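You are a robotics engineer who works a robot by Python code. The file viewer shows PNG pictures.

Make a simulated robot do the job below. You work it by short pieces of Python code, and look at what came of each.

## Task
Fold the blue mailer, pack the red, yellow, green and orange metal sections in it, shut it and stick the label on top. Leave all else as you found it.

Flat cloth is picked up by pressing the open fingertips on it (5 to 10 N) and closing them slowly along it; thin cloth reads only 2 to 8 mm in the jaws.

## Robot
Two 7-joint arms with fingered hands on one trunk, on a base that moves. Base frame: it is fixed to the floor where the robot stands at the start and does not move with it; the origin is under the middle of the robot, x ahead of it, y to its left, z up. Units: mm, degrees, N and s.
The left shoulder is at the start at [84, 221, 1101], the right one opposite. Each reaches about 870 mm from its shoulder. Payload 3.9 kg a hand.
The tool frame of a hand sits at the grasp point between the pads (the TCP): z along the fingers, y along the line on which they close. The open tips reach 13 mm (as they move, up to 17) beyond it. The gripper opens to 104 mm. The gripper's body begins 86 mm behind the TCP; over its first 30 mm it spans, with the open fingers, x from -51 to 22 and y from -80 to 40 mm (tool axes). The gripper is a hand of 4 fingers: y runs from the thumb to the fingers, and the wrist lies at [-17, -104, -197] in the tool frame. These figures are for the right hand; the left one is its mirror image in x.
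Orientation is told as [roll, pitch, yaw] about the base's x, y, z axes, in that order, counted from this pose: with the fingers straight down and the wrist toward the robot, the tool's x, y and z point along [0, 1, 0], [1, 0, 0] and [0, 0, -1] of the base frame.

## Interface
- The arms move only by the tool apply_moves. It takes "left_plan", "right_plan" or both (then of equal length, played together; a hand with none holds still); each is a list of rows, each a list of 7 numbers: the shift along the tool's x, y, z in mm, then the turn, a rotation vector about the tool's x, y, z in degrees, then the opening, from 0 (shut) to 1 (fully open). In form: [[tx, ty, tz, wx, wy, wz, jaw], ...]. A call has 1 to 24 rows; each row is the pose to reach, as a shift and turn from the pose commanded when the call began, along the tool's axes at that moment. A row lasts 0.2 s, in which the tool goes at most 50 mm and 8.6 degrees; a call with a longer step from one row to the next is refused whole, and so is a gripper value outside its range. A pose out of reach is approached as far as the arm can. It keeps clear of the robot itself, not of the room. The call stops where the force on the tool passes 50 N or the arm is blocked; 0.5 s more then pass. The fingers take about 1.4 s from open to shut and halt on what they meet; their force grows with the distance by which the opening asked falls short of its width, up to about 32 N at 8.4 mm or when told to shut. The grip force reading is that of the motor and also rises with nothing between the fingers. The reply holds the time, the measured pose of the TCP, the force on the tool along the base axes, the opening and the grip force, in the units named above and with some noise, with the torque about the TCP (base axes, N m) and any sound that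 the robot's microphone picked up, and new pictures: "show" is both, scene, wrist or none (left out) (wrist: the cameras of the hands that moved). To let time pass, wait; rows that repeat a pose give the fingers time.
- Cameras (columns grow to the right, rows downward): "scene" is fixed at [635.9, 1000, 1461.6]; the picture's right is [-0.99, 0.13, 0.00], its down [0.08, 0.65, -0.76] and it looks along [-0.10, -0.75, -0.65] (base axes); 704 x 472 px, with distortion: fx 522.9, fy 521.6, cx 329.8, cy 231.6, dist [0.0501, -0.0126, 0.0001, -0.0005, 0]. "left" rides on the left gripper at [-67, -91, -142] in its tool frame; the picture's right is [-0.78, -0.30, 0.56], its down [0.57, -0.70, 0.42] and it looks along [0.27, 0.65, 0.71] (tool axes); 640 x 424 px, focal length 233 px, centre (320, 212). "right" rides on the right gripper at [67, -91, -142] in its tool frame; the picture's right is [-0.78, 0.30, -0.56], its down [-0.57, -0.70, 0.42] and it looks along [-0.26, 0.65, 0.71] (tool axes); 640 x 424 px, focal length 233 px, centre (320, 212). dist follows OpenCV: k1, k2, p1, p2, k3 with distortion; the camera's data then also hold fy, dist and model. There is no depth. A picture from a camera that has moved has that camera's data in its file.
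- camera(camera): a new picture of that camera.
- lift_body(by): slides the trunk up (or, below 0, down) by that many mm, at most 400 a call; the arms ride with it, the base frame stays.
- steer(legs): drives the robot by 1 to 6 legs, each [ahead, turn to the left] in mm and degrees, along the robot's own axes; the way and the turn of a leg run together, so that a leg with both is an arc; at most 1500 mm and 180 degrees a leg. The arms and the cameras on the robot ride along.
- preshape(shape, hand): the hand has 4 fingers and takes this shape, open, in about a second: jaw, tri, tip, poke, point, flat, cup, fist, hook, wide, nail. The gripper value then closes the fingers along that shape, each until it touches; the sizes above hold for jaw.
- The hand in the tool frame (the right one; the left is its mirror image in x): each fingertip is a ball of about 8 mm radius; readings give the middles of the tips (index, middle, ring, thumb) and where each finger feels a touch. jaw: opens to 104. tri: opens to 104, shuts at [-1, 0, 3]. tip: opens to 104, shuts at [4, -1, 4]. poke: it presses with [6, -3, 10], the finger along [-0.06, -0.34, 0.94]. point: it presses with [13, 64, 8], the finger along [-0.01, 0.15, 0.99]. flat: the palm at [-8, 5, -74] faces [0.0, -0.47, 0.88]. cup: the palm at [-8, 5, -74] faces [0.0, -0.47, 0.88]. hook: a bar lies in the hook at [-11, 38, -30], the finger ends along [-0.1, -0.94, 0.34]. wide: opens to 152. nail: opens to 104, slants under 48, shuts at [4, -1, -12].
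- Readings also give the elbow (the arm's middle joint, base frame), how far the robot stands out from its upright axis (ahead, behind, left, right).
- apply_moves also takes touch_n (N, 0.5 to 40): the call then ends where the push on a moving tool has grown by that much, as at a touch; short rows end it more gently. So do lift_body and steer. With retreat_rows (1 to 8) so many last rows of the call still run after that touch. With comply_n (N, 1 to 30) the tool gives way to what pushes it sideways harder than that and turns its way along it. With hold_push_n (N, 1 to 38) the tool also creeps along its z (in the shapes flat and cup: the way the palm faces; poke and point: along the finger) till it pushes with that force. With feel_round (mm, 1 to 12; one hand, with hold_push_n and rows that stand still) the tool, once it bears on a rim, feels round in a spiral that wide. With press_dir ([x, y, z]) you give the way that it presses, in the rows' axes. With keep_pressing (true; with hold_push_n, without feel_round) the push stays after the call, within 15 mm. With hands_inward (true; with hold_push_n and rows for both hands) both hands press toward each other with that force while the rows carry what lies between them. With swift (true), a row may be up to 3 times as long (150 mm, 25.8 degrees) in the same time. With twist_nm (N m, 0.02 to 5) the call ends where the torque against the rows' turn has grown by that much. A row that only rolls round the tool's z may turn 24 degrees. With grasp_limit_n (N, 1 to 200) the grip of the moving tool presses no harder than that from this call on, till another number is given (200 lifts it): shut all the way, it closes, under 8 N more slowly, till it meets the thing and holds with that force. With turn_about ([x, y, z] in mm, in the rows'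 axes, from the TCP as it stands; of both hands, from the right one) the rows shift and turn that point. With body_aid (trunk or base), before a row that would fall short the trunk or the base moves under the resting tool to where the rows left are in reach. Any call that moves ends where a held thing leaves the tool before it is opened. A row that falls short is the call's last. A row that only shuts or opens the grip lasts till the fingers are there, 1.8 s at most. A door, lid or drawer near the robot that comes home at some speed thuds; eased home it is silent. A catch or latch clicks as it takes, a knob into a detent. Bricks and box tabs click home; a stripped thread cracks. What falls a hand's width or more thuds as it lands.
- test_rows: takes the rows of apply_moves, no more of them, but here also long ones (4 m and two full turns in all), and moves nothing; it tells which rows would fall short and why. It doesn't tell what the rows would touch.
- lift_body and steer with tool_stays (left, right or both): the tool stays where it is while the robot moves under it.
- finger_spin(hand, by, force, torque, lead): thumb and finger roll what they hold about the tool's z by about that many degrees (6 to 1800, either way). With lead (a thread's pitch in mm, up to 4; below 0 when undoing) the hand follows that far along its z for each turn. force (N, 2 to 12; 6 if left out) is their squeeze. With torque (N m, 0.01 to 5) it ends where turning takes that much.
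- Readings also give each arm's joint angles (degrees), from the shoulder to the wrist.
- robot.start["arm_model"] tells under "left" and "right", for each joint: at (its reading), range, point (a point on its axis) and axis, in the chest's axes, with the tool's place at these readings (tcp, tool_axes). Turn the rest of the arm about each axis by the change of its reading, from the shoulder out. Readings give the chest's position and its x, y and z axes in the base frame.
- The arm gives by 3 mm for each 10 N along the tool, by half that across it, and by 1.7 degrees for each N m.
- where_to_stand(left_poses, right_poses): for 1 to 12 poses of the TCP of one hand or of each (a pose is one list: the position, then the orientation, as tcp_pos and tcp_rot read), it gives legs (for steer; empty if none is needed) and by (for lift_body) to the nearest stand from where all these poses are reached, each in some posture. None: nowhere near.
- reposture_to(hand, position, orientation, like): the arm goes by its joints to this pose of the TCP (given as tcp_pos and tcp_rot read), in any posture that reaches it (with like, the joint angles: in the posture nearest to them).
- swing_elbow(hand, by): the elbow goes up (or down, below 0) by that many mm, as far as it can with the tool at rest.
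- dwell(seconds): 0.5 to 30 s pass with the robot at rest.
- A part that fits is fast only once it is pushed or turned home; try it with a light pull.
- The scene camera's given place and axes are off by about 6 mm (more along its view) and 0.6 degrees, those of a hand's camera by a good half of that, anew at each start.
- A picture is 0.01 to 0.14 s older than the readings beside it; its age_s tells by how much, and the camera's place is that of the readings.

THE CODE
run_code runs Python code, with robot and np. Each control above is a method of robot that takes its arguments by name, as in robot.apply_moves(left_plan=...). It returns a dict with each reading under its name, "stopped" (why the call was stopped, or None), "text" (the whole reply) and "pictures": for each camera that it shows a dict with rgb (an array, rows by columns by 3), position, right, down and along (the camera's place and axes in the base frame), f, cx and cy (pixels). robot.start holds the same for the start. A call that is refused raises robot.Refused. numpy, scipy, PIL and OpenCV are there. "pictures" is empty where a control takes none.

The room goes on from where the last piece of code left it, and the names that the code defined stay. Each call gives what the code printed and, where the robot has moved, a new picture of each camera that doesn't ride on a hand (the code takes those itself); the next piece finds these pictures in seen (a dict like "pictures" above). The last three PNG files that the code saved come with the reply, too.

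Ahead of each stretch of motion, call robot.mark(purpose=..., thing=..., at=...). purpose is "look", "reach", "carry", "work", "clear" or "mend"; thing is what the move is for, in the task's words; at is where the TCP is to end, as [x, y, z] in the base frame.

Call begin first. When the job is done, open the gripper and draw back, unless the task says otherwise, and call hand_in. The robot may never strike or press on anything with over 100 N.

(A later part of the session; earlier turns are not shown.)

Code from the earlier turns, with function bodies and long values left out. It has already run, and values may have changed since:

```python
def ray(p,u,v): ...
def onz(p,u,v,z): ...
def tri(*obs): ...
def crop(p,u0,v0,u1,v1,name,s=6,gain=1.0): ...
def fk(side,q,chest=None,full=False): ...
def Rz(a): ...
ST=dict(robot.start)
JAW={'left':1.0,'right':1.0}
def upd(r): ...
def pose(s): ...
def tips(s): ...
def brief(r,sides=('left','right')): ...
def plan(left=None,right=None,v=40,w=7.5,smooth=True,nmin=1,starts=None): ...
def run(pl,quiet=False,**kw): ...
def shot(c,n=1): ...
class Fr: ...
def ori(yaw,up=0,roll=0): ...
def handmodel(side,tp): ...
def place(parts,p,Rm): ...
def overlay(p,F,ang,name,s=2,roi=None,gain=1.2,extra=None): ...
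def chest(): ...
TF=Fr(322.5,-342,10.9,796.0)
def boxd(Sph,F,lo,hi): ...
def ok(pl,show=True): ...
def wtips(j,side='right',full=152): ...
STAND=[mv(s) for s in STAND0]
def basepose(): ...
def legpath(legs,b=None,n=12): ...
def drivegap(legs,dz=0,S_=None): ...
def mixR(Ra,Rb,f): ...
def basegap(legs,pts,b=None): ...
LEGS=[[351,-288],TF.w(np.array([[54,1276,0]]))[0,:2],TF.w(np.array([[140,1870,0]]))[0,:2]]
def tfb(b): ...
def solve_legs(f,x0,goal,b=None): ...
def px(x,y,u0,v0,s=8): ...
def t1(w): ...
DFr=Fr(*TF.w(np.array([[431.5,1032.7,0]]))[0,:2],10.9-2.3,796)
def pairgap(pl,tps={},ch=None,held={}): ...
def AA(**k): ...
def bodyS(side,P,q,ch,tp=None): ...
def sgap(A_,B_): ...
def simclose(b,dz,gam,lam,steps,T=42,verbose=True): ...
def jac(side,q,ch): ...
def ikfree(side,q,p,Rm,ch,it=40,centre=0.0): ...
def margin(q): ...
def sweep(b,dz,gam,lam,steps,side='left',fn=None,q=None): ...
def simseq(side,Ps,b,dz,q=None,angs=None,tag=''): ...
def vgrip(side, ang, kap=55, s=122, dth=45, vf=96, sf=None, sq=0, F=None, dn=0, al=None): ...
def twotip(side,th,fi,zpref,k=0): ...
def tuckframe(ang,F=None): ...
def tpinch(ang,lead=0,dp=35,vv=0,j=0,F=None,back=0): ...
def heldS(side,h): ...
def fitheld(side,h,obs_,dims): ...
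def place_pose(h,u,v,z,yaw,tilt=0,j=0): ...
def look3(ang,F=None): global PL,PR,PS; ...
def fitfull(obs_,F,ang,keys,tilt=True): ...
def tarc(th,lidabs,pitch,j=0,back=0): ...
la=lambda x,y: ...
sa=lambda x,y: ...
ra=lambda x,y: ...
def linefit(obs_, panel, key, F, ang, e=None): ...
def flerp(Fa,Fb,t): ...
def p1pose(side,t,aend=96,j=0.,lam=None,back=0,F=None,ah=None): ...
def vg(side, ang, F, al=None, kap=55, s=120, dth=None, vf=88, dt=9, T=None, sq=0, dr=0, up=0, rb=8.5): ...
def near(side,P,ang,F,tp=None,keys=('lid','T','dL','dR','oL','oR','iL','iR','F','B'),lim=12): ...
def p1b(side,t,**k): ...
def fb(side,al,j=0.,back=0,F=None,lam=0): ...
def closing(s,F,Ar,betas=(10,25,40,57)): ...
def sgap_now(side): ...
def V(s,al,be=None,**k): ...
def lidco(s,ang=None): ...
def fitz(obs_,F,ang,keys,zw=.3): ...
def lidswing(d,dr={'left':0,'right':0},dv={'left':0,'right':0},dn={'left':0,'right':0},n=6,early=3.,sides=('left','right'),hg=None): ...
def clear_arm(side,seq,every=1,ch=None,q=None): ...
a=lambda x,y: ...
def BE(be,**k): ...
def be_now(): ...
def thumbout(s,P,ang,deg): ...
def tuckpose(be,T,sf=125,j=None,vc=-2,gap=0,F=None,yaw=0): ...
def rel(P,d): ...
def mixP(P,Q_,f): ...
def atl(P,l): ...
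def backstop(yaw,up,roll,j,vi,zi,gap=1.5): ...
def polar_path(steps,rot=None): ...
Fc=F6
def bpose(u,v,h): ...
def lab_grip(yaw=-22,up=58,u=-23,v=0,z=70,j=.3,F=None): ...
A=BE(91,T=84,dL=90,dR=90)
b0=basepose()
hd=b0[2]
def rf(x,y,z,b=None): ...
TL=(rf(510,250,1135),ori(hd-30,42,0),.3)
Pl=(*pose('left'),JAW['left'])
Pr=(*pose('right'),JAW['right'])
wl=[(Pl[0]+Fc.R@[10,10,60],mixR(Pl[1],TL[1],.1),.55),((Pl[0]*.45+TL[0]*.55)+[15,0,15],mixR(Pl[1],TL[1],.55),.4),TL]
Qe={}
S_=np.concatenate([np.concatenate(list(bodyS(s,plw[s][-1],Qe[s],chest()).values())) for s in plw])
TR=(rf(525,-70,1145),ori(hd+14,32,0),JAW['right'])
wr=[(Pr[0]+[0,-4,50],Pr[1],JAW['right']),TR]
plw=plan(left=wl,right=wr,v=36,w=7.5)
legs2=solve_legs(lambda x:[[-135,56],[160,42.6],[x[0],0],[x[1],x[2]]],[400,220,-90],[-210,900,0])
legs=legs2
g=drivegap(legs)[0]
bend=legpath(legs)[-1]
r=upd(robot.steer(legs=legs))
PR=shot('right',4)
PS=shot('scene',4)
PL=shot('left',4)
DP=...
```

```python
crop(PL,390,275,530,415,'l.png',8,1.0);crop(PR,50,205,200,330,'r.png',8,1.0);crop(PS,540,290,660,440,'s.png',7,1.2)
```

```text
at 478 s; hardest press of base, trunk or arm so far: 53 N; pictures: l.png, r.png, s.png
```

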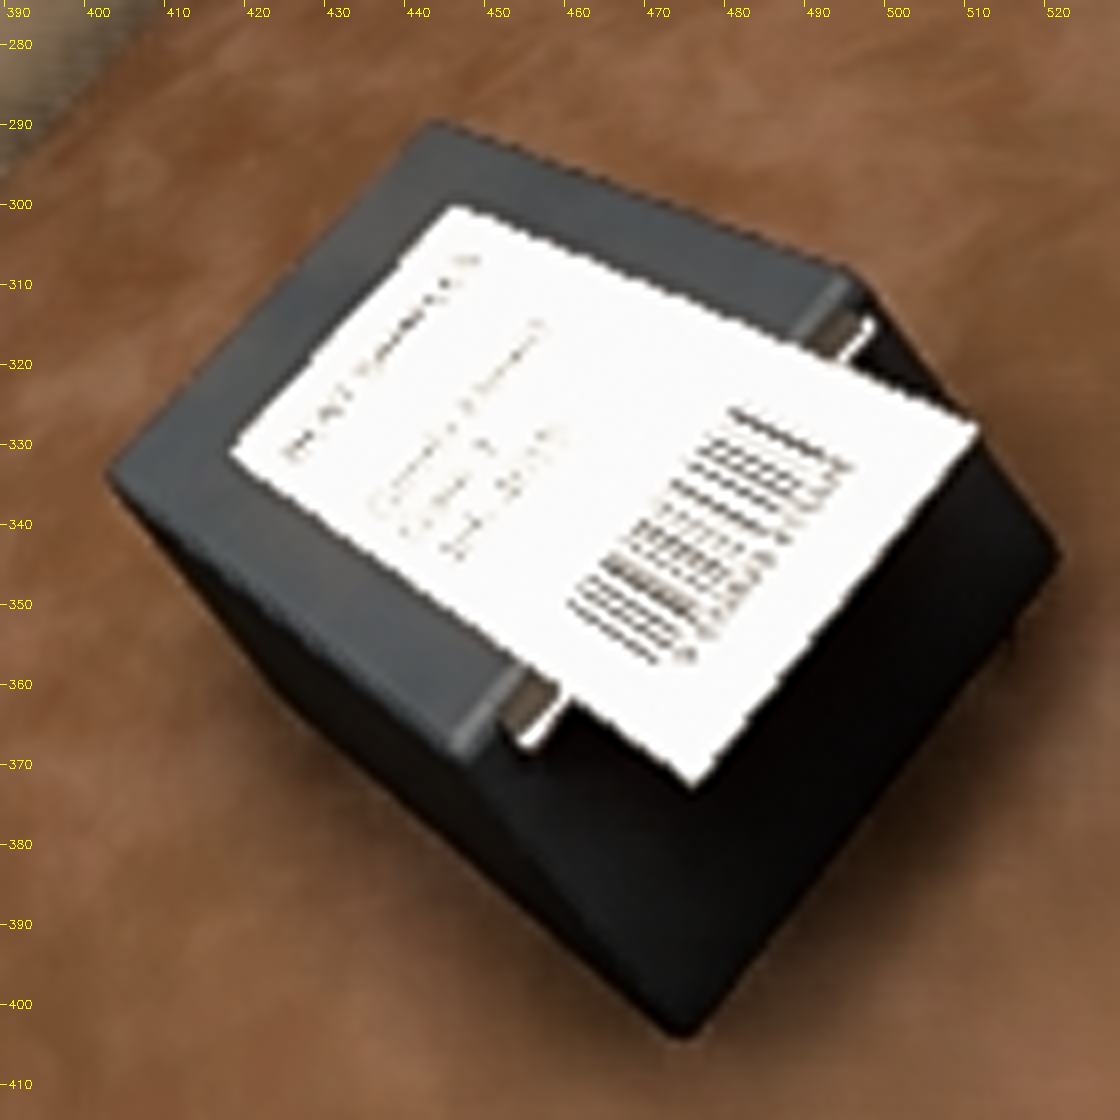

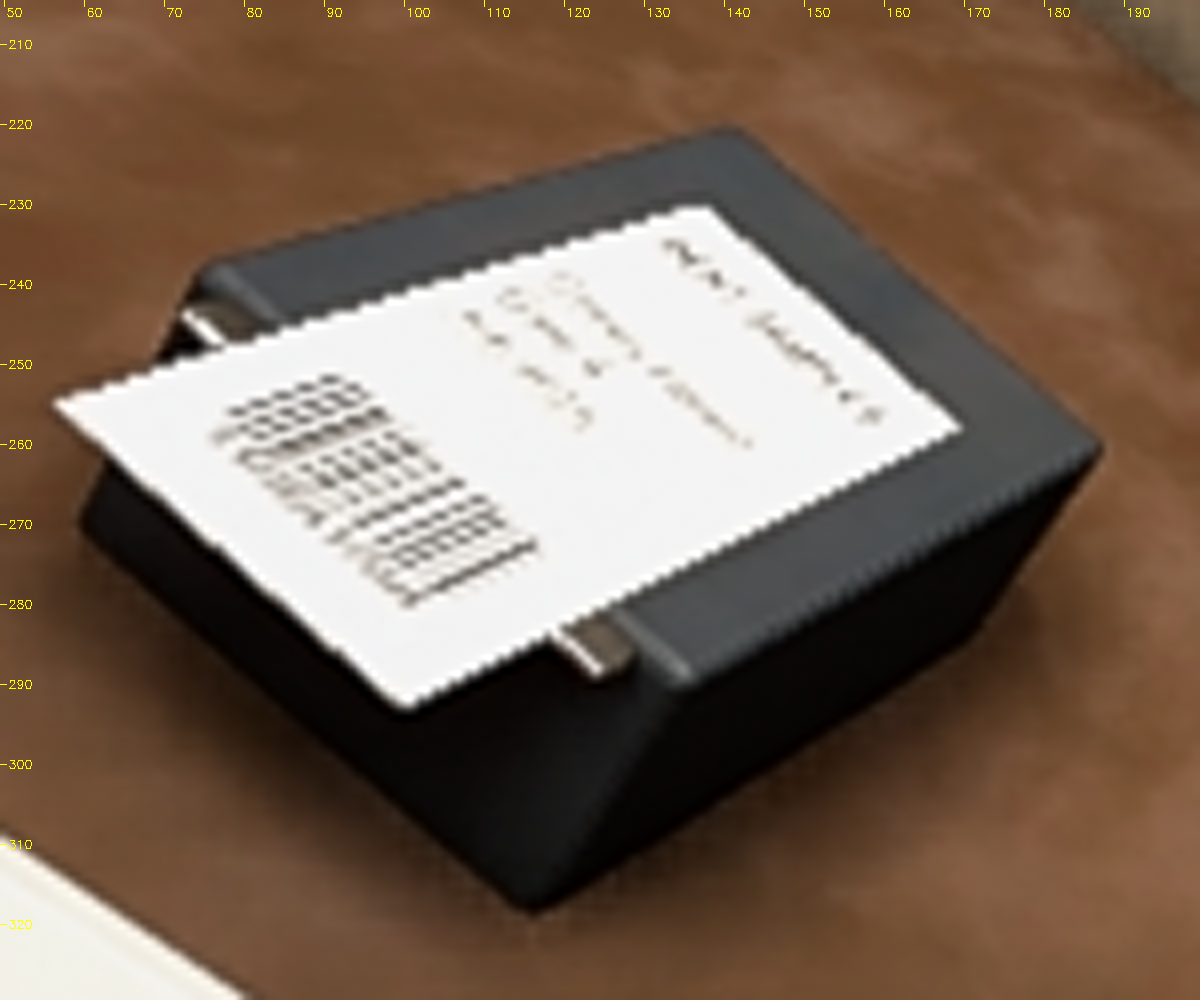

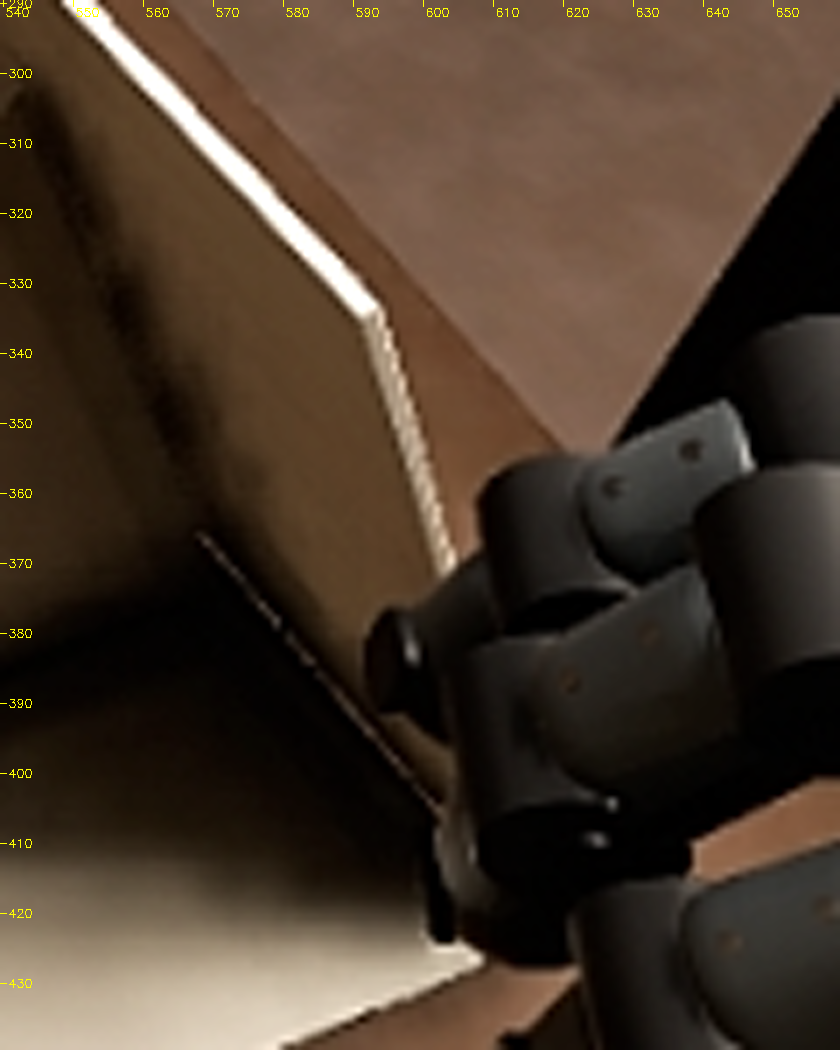

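```python
a=lambda x,y:(PL,*px(x,y,390,275,8));b=lambda x,y:(PR,*px(x,y,50,205,8))
LC={}
for nm,l,r_ in [('FL',(693,788),(52,403)),('FR',(981,430),(402,710)),('BR',(455,203),(965,428)),('BL',(230,453),(704,203)),('barL',(528,748),(180,315)),('barR',(876,325),(600,678)),('bodyFL',(458,760),(205,265)),('bodyFR',(850,268),(685,685)),('botFL',(682,1040),(78,522)),('botFR',(1062,555),(532,915))]:
    x,e=tri(a(*l),b(*r_));LC[nm]=x;print(nm,DFr.l(x).round(1),e)
x,e=tri((PL,*px(1156,494,0,0,2)),(PS,*px(380,308,540,290,7)));print('stand top left',t1(x),e)
o,d=ray(PR,*px(0,553,0,0,2));o2,d2=ray(PR,*px(443,848,0,0,2));nrm=np.cross(d,d2);o3,d3=ray(PS,393,119.5);y=o3+d3*((o-o3)@nrm)/(d3@nrm);print('top right',t1(y))
print([t1(onz(PS,u,v,798)) for u,v in[(359,252),(493,472),(618,422),(385,280),(466,410)]])
```

```text
FL [-38.2  41.5  69.8] [0.3, 0.3]
FR [-40.1 -37.   70.4] [0.2, 0.2]
BR [ 77.4 -39.1  71.7] [0.5, 0.5]
BL [78.  39.1 71.8] [0.7, 0.7]
barL [-12.9  52.   68.9] [0.1, 0.1]
barR [-15.  -48.8  70.1] [0.0, 0.0]
bodyFL [-3.5 60.9 68.5] [0.7, 0.7]
bodyFR [ -5.6 -58.   70.4] [0.7, 0.7]
botFL [-3.4 60.5 -3.2] [0.4, 0.4]
botFR [ -5.6 -57.4  -2.8] [0.6, 0.6]
stand top left [ 232.9 1045.9  265.6] [2.0, 2.0]
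top right [253.4 628.4 264.2]
[array([297.1, 628.2,   2. ]), array([ 277.1, 1045.6,    2. ]), array([  85.3, 1037.6,    2. ]), array([279. , 706.5,   2. ]), array([267.4, 962.4,   2. ])]
at 478 s; hardest press of base, trunk or arm so far: 53 N; pictures: none, as the robot has not moved
```

```python
STAND=[TF.w(np.array([[108,622,0],[85,1038,0],[234,1047,268],[256,628,267.]])),STAND[1]]
o_=DFr.w(np.array([-39.1,2.2,70.2]));LF=Fr(o_[0],o_[1],DFr.th-1.3,o_[2])
YAW,UP=-33,56
def LG(u,v=0,z=0,j=.24,up=None,yaw=None): return lab_grip(YAW if yaw is None else yaw,UP if up is None else up,u,v,z,j,LF)
Pre=LG(-28,14,3);Pl=(*pose('left'),JAW['left'])
wl=[(LG(-55,75,110)[0],mixR(Pl[1],Pre[1],.7),.26),Pre]
pl=plan(left=wl,v=34,w=6);print(len(pl['left']));assert ok(pl)
o,q=clear_arm('left',pl['left'],1);print(o,q.round())
def dgap(P): 
    H=place(handmodel('left',wtips(P[2],'left')),P[0],P[1]);return sorted((round(float(boxd(S_,LF,[0,-40,-1],[117,40,0]))),round(float(boxd(S_,LF,[25,-51,-6],[40,51,0]))),round(float(boxd(S_,LF,[34,-60,-72],[148,60,0]))),k) for k,S_ in H.items())[:4]
print(dgap(Pre));print(dgap(LG(15)));print(dgap(LG(15,j=0)))
print(LF.l(LG(15,j=0)[0]+wtips(0,'left')@Pre[1].T).round(1))
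```

```text
12
[(0, 128, 307, 20, 0), (1, 125, 296, 22, 0), (2, 121, 273, 26, 0), (3, 118, 242, 32, 0), (4, 111, 212, 38, 0), (5, 98, 180, 45, 0), (6, 92, 146, 53, 0), (7, 80, 116, 58, 0), (8, 68, 88, 54, 0), (9, 58, 61, 50, 0), (10, 54, 42, 46, 0), (11, 53, 33, 45, 0)] [  4.  22. -32.  57.  -0.  44.  21.]
[(18, 34, 41, 'middle'), (19, 29, 36, 'ring'), (24, 44, 52, 'index'), (36, 59, 66, 'thumb')]
[(9, 19, 23, 'thumb'), (13, 13, 13, 'middle'), (14, 14, 16, 'index'), (16, 16, 16, 'ring')]
[(-5, 6, 15, 'thumb'), (-2, -2, 3, 'middle'), (-1, 4, 12, 'index'), (1, 1, 1, 'ring')]
[[14.6 -8.1  6.6]
 [25.3  6.8  6.4]
 [32.7 24.3  8.6]
 [10.4  3.  -6. ]]
at 478 s; hardest press of base, trunk or arm so far: 53 N; pictures: scene
```

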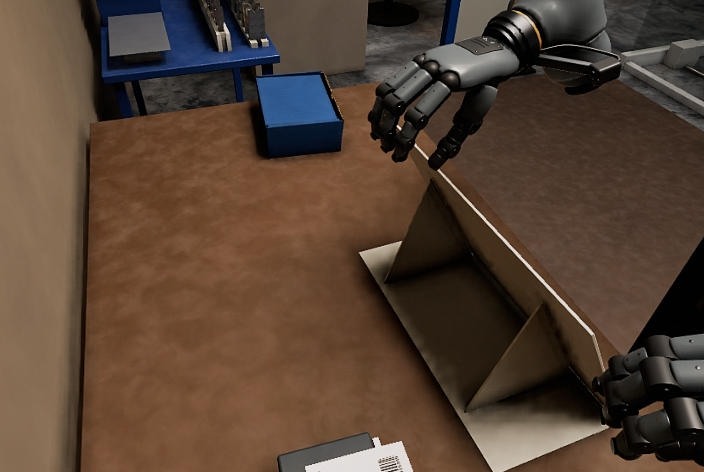

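```python
robot.mark(purpose='reach',thing='label',at=Pre[0].tolist())
r=run(pl);assert not r['stopped']
print('err',(LF.l(pose('left')[0])-LF.l(Pre[0])).round(1),sgap_now('left'),r['left_fingertips'])
PR=shot('right',4);PS=shot('scene',4);PL=shot('left',4)
LAB=np.array([[0,39.2,0],[0,-39.2,0],[117,-39.2,0],[117,39.2,0.]])
overlay(PL,Fc,None,'l.png',5,(220,130,480,380),gain=1.1,extra=[LF.w(LAB)]);overlay(PR,Fc,None,'r.png',5,(0,170,240,360),gain=1.3,extra=[LF.w(LAB)])
```

```text
t 480.9 stopped: None
  left [478.5, 762.0, 874.5] [-0.2, -55.9, -25.7] F [-0.6, 0.0, 0.8] M [0.02, -0.01, 0.01] w 36.4 gf 0.0 elb [12.6, 839.3, 1101.2] q [4.5, 22.3, -33.1, 57.4, 0.7, 44.5, 20.6]
  * left joints allow a turn about the tool's z of : [230.0, -60.0]
  * hardest press of base, trunk or arm so far : 53 N
  * stops so far : 1
err [-1.2  0.6  3.3] 52 [[-8.6, 26.3, 4.0], [10.3, 26.3, 3.8], [31.6, 27.8, -0.4], [0.2, -27.8, 3.3]]
at 481 s; hardest press of base, trunk or arm so far: 53 N; pictures: scene, l.png, r.png
```

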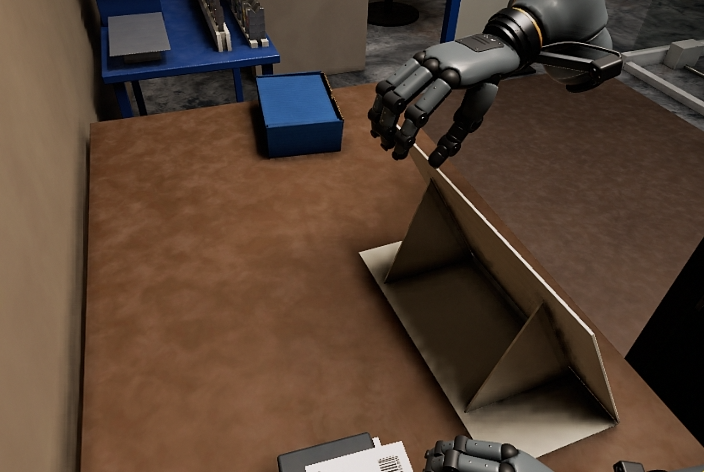

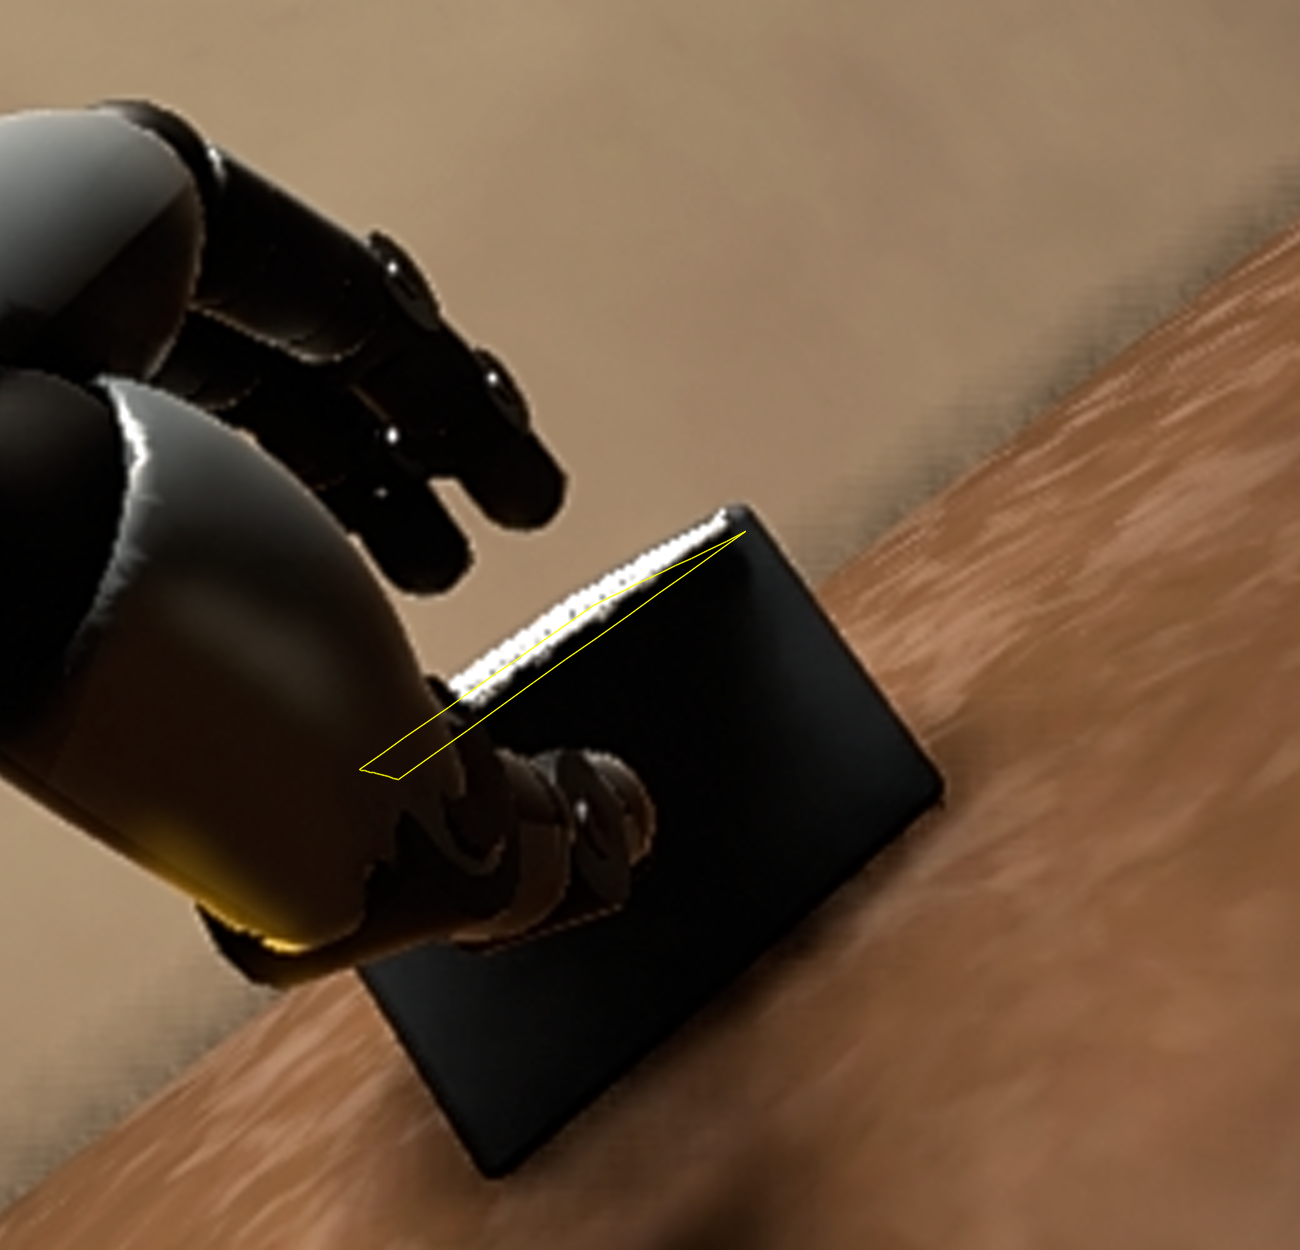

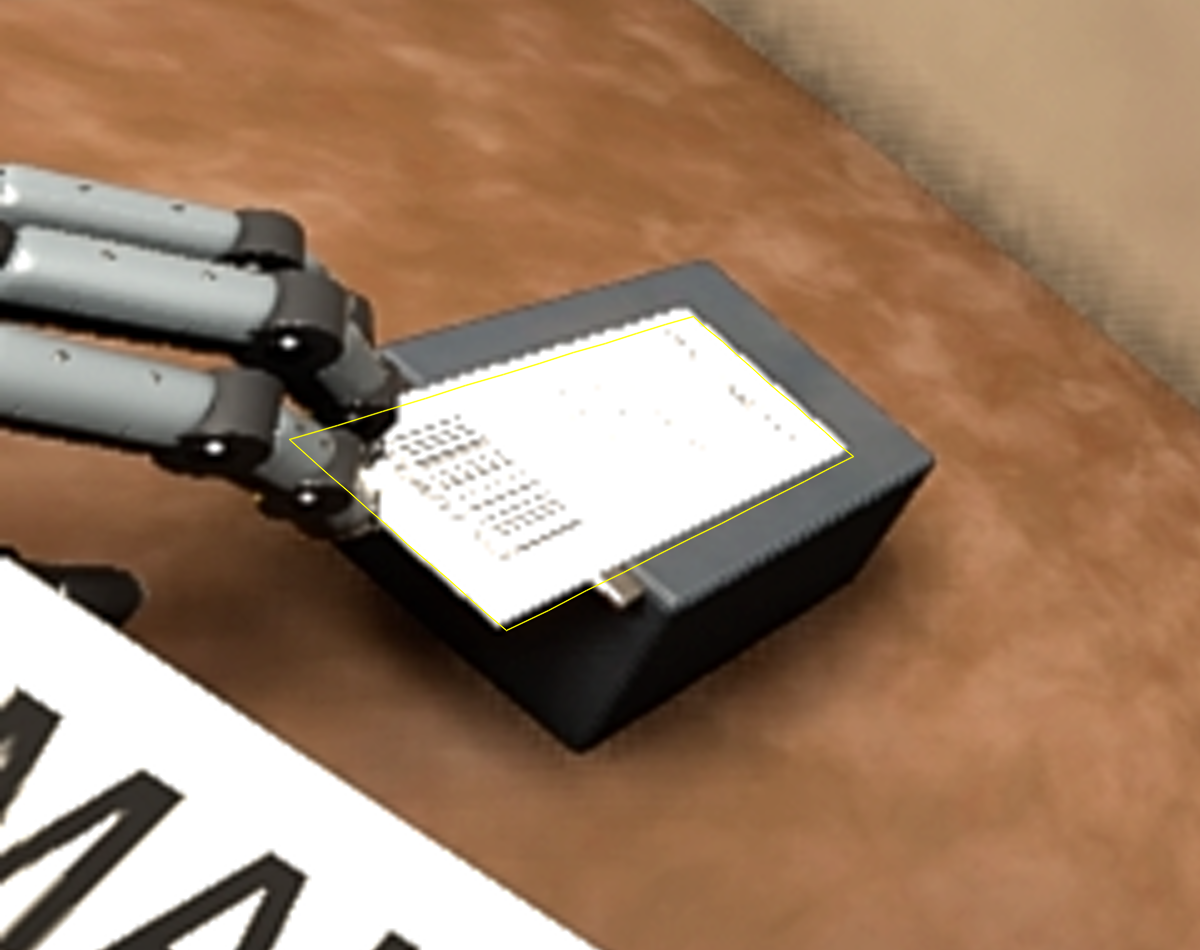

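```python
LF=Fr(*(LF.o[:2]+LF.R[:2,1]*1.5),LF.th,LF.o[2]+2.7)
G=LG(15,0,0,j=.2)
pl=plan(left=[G],v=12,w=4);assert ok(pl);print(len(pl['left']),clear_arm('left',pl['left'],2)[0])
robot.mark(purpose='reach',thing='label',at=G[0].tolist())
r=run(pl,grasp_limit_n=10);assert not r['stopped']
print('tips',LF.l(tips('left')).round(1).tolist(),'err',(LF.l(pose('left')[0])-LF.l(G[0])).round(1))
PR=shot('right',4);PL=shot('left',4);PS=shot('scene',2)
overlay(PL,Fc,None,'l.png',5,(220,130,480,380),gain=1.3,extra=[LF.w(LAB)]);overlay(PR,Fc,None,'r.png',5,(0,170,240,360),gain=1.0,extra=[LF.w(LAB)])
```

```text
6 [(0, 52, 37, 46, 0), (2, 58, 35, 44, 0), (4, 63, 34, 42, 0), (5, 62, 33, 41, 0)]
t 482.2 stopped: None
  left [524.3, 755.6, 872.9] [-0.2, -56.0, -25.6] F [-0.8, 0.6, -0.2] M [-0.02, 0.0, 0.0] w 30.3 gf 0.0 elb [62.9, 826.1, 1109.4] q [13.9, 18.2, -35.0, 45.3, 3.0, 46.4, 20.8]
  * left joints allow a turn about the tool's z of : [260.0, -60.0]
  * hardest press of base, trunk or arm so far : 53 N
  * stops so far : 1
tips [[21.4, -14.3, 20.4], [32.6, 3.1, 20.9], [41.1, 21.6, 23.8], [4.0, 8.7, -17.7]] err [0.4 0.9 2. ]
at 482 s; hardest press of base, trunk or arm so far: 53 N; pictures: scene, l.png, r.png
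```

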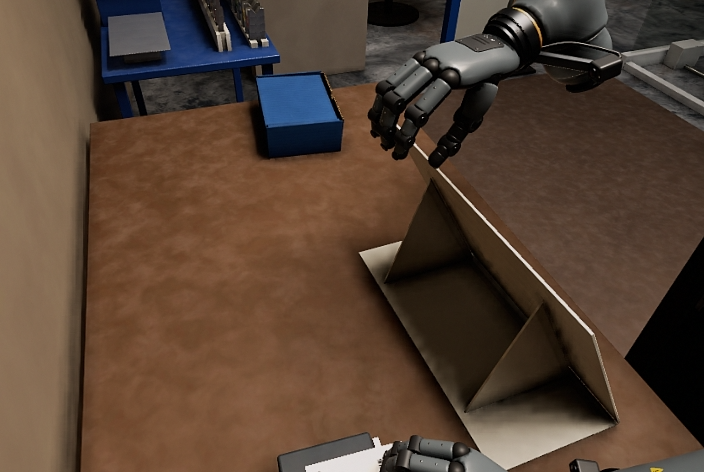

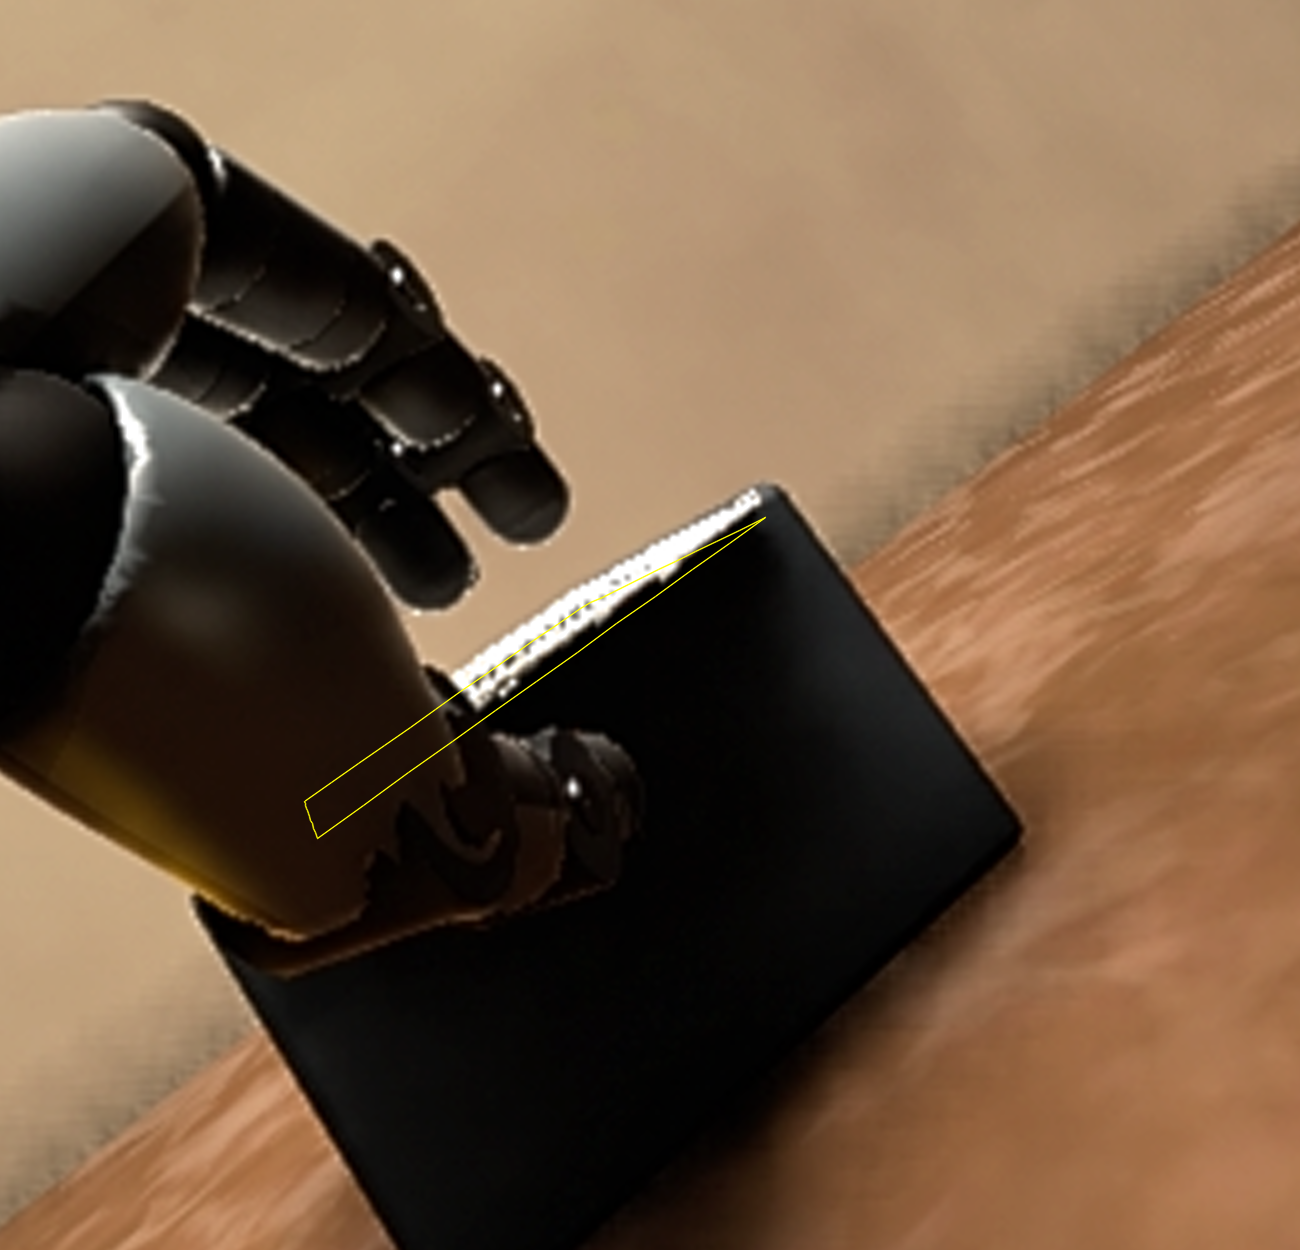

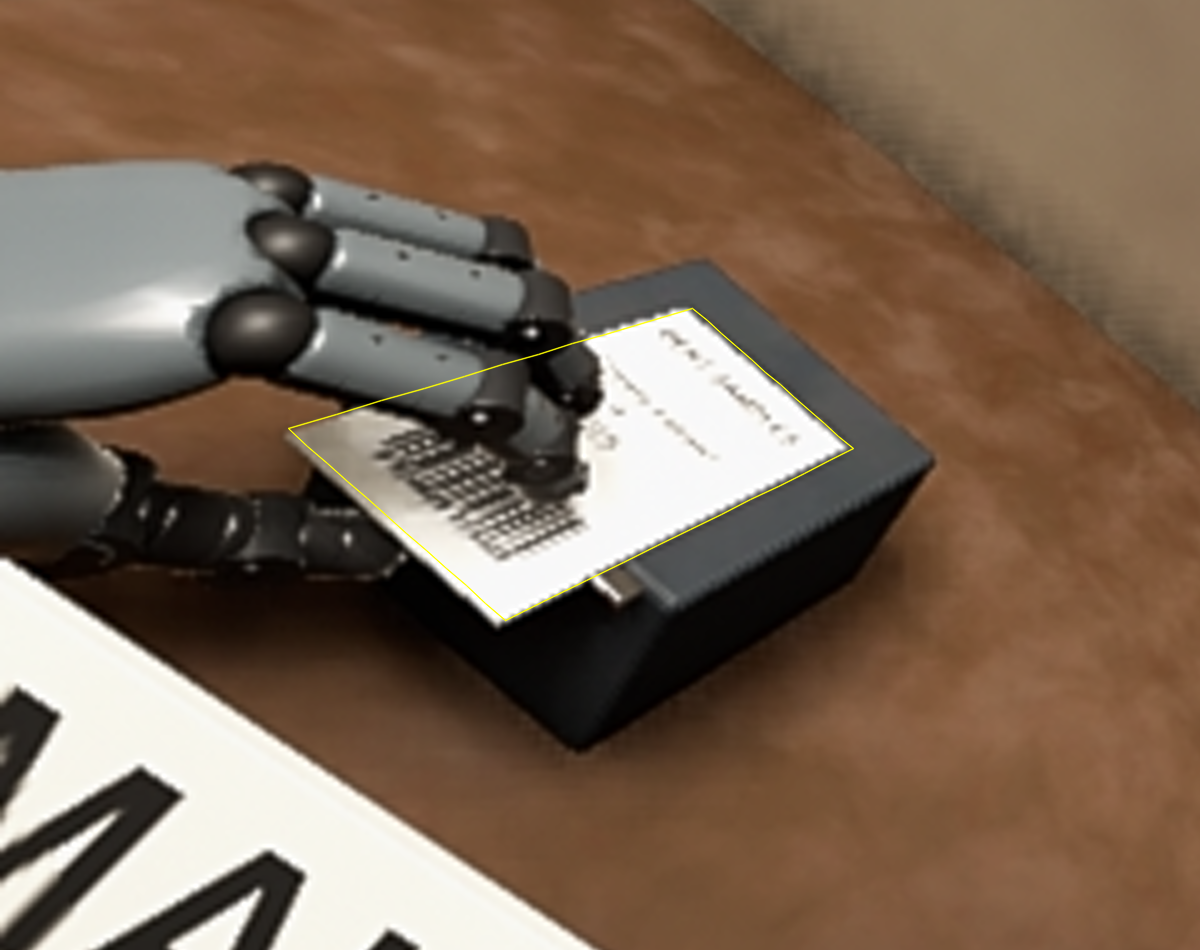

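```python
robot.mark(purpose='reach',thing='label',at=pose('left')[0].tolist())
r=upd(robot.apply_moves(left_plan=[[0,0,0,0,0,0,0]],grasp_limit_n=10));JAW['left']=0;brief(r,['left'])
p,Rm=pose('left');print(r['left_fingertips'],LF.l(tips('left')).round(1).tolist(),[None if t is None else LF.l(p+Rm@t).round(1).tolist() for t in r.get('left_touch') or []])
PR=shot('right',4);PL=shot('left',4);PS=shot('scene',2)
overlay(PL,Fc,None,'l.png',5,(220,130,480,380),gain=1.3,extra=[LF.w(LAB)]);overlay(PR,Fc,None,'r.png',5,(0,170,240,360),gain=1.0,extra=[LF.w(LAB)])
```

```text
t 483.9 stopped: None
  left [522.9, 756.6, 873.7] [-0.1, -56.2, -25.7] F [-1.0, 0.2, 4.6] M [-0.08, -0.16, 0.03] w 0.0 gf 9.7 elb [63.7, 828.2, 1107.7] q [13.8, 18.2, -34.9, 45.5, 3.0, 46.6, 20.7]
  * left_mean force : [-0.4, 0.32, 1.06]
  * left_touch : [[-8.2, 2.8, 7.0], [9.0, 2.6, 9.3], [29.3, -1.0, 4.0], [1.8, -5.8, -8.8]]
  * right_mean force : [0.08, -0.03, 0.08]
  * left joints allow a turn about the tool's z of : [260.0, -60.0]
  * hardest press of base, trunk or arm so far : 53 N
  * stops so far : 1
[[-7.2, 8.0, 4.7], [11.5, 7.3, 3.3], [29.6, 4.3, 0.7], [0.1, -9.0, 2.7]] [[14.8, -6.9, 8.8], [23.7, 9.6, 9.0], [30.4, 26.8, 8.0], [9.4, 5.2, -4.2]] [[13.4, -7.2, 3.2], [24.3, 6.2, 1.8], [30.0, 26.7, 1.7], [3.9, 10.9, 4.9]]
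at 484 s; hardest press of base, trunk or arm so far: 53 N; pictures: scene, l.png, r.png
```

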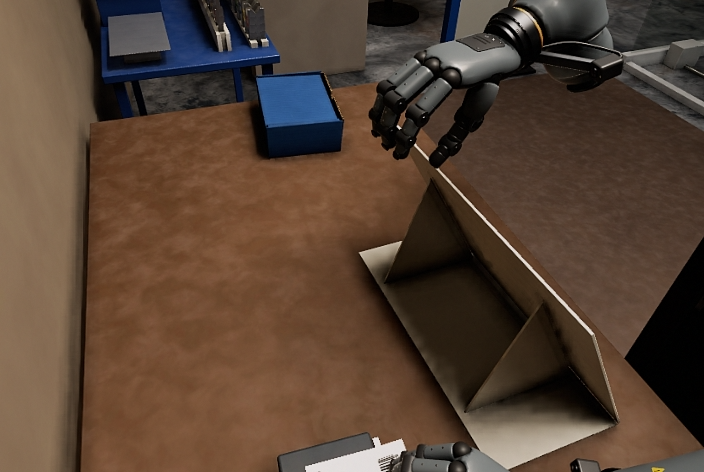

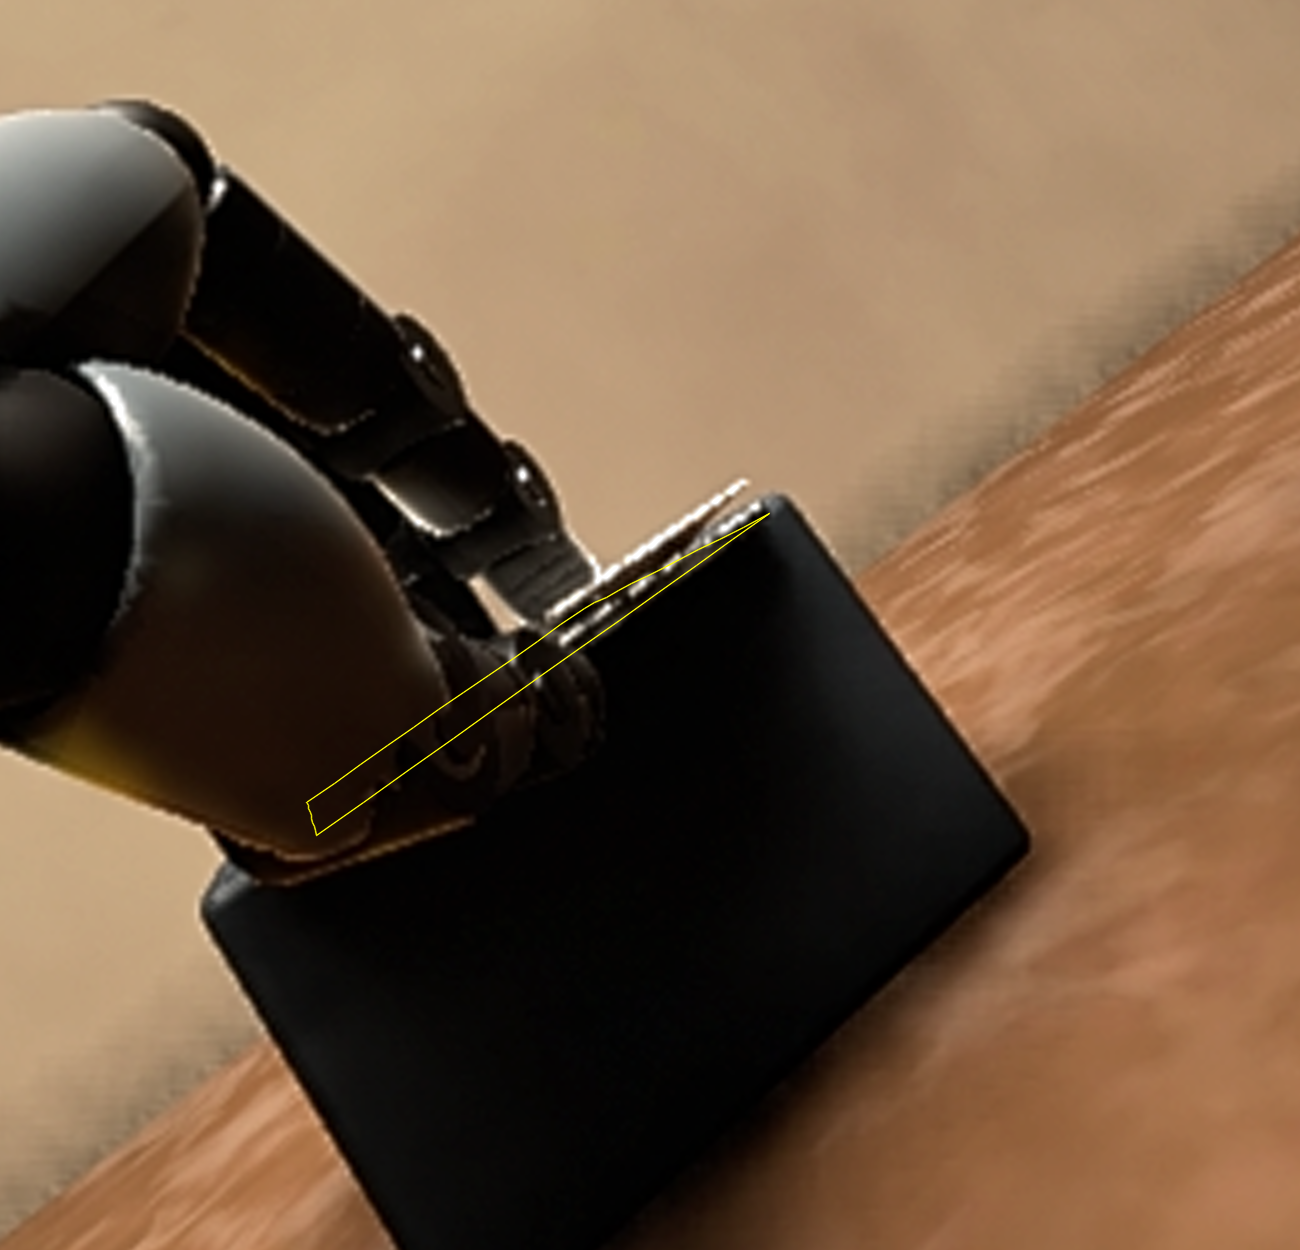

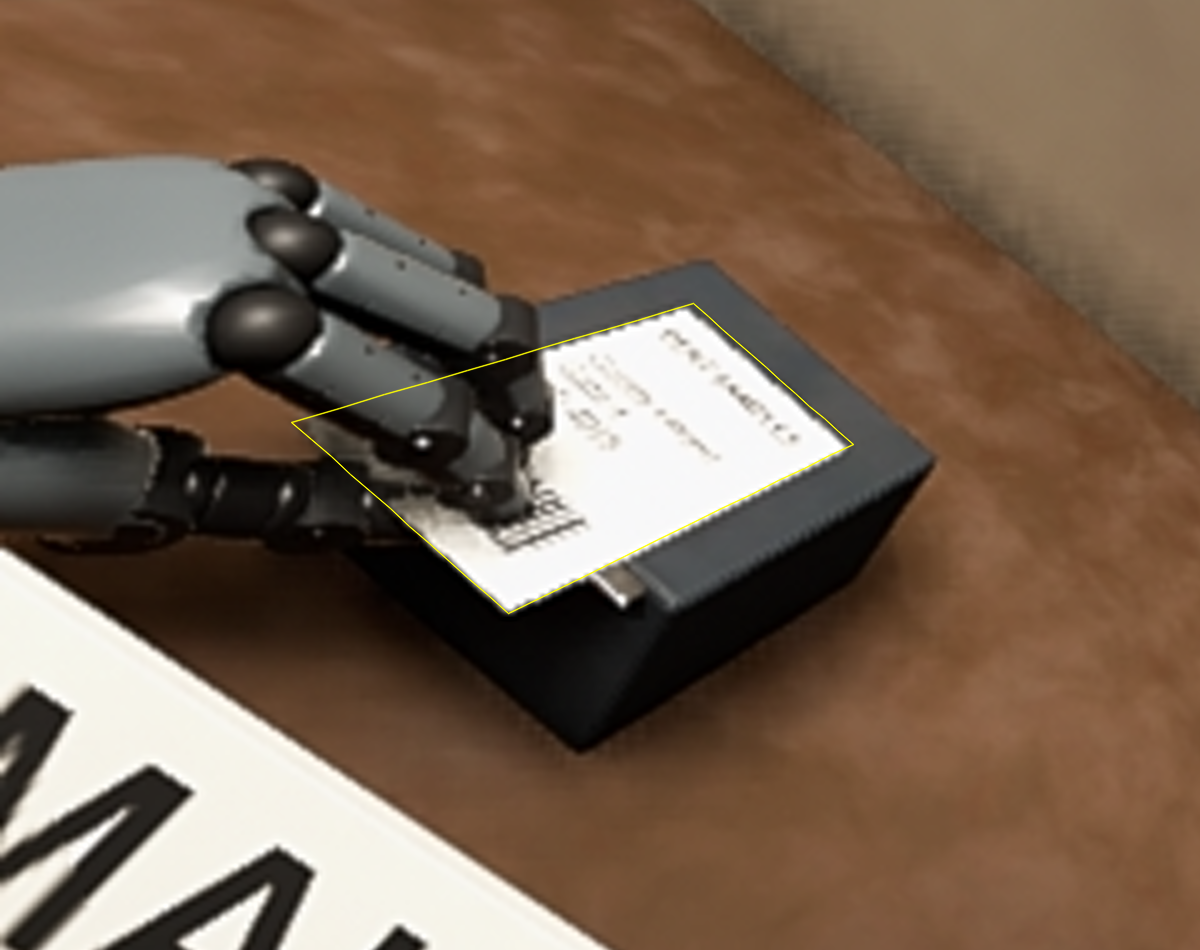

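```python
Pl=(*pose('left'),0.)
pl=plan(left=[(Pl[0]+LF.R@[2,0,28],Pl[1],0.)],v=6,nmin=5);assert ok(pl)
robot.mark(purpose='work',thing='label',at=pl['left'][-1][0].tolist())
r=run(pl,touch_n=12)
p,Rm=pose('left');print(r['left_fingertips'],LF.l(tips('left')).round(1).tolist(),[None if t is None else LF.l(p+Rm@t).round(1).tolist() for t in r.get('left_touch') or []])
PR=shot('right',4);PL=shot('left',4);PS=shot('scene',2)
overlay(PL,Fc,None,'l.png',5,(220,130,480,380),gain=1.3,extra=[LF.w(LAB)]);overlay(PR,Fc,None,'r.png',5,(0,170,240,360),gain=1.0,extra=[LF.w(LAB)])
```

```text
t 485.7 stopped: None
  left [525.9, 754.5, 898.6] [-0.1, -55.8, -25.6] F [0.5, -0.4, -0.7] M [-0.05, -0.02, 0.03] w 0.0 gf 9.9 elb [45.3, 836.6, 1105.8] q [10.6, 21.0, -33.4, 55.4, 1.0, 40.5, 22.6]
  * left_touch : [[-7.3, -0.7, 3.2], [11.9, 2.0, 1.7], None, [0.2, -0.8, 1.8]]
  * left joints allow a turn about the tool's z of : [270.0, -50.0]
  * hardest press of base, trunk or arm so far : 53 N
  * stops so far : 1
[[-6.6, 4.0, 4.4], [11.5, 7.3, 3.3], [29.0, 0.6, -1.2], [1.6, -5.9, 3.1]] [[15.8, -7.5, 30.5], [26.4, 7.1, 33.9], [29.7, 25.9, 30.8], [14.6, 2.9, 23.1]] [[12.3, -6.2, 27.3], [23.0, 9.8, 30.4], None, [15.4, 0.8, 28.0]]
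at 486 s; hardest press of base, trunk or arm so far: 53 N; pictures: scene, l.png, r.png
```

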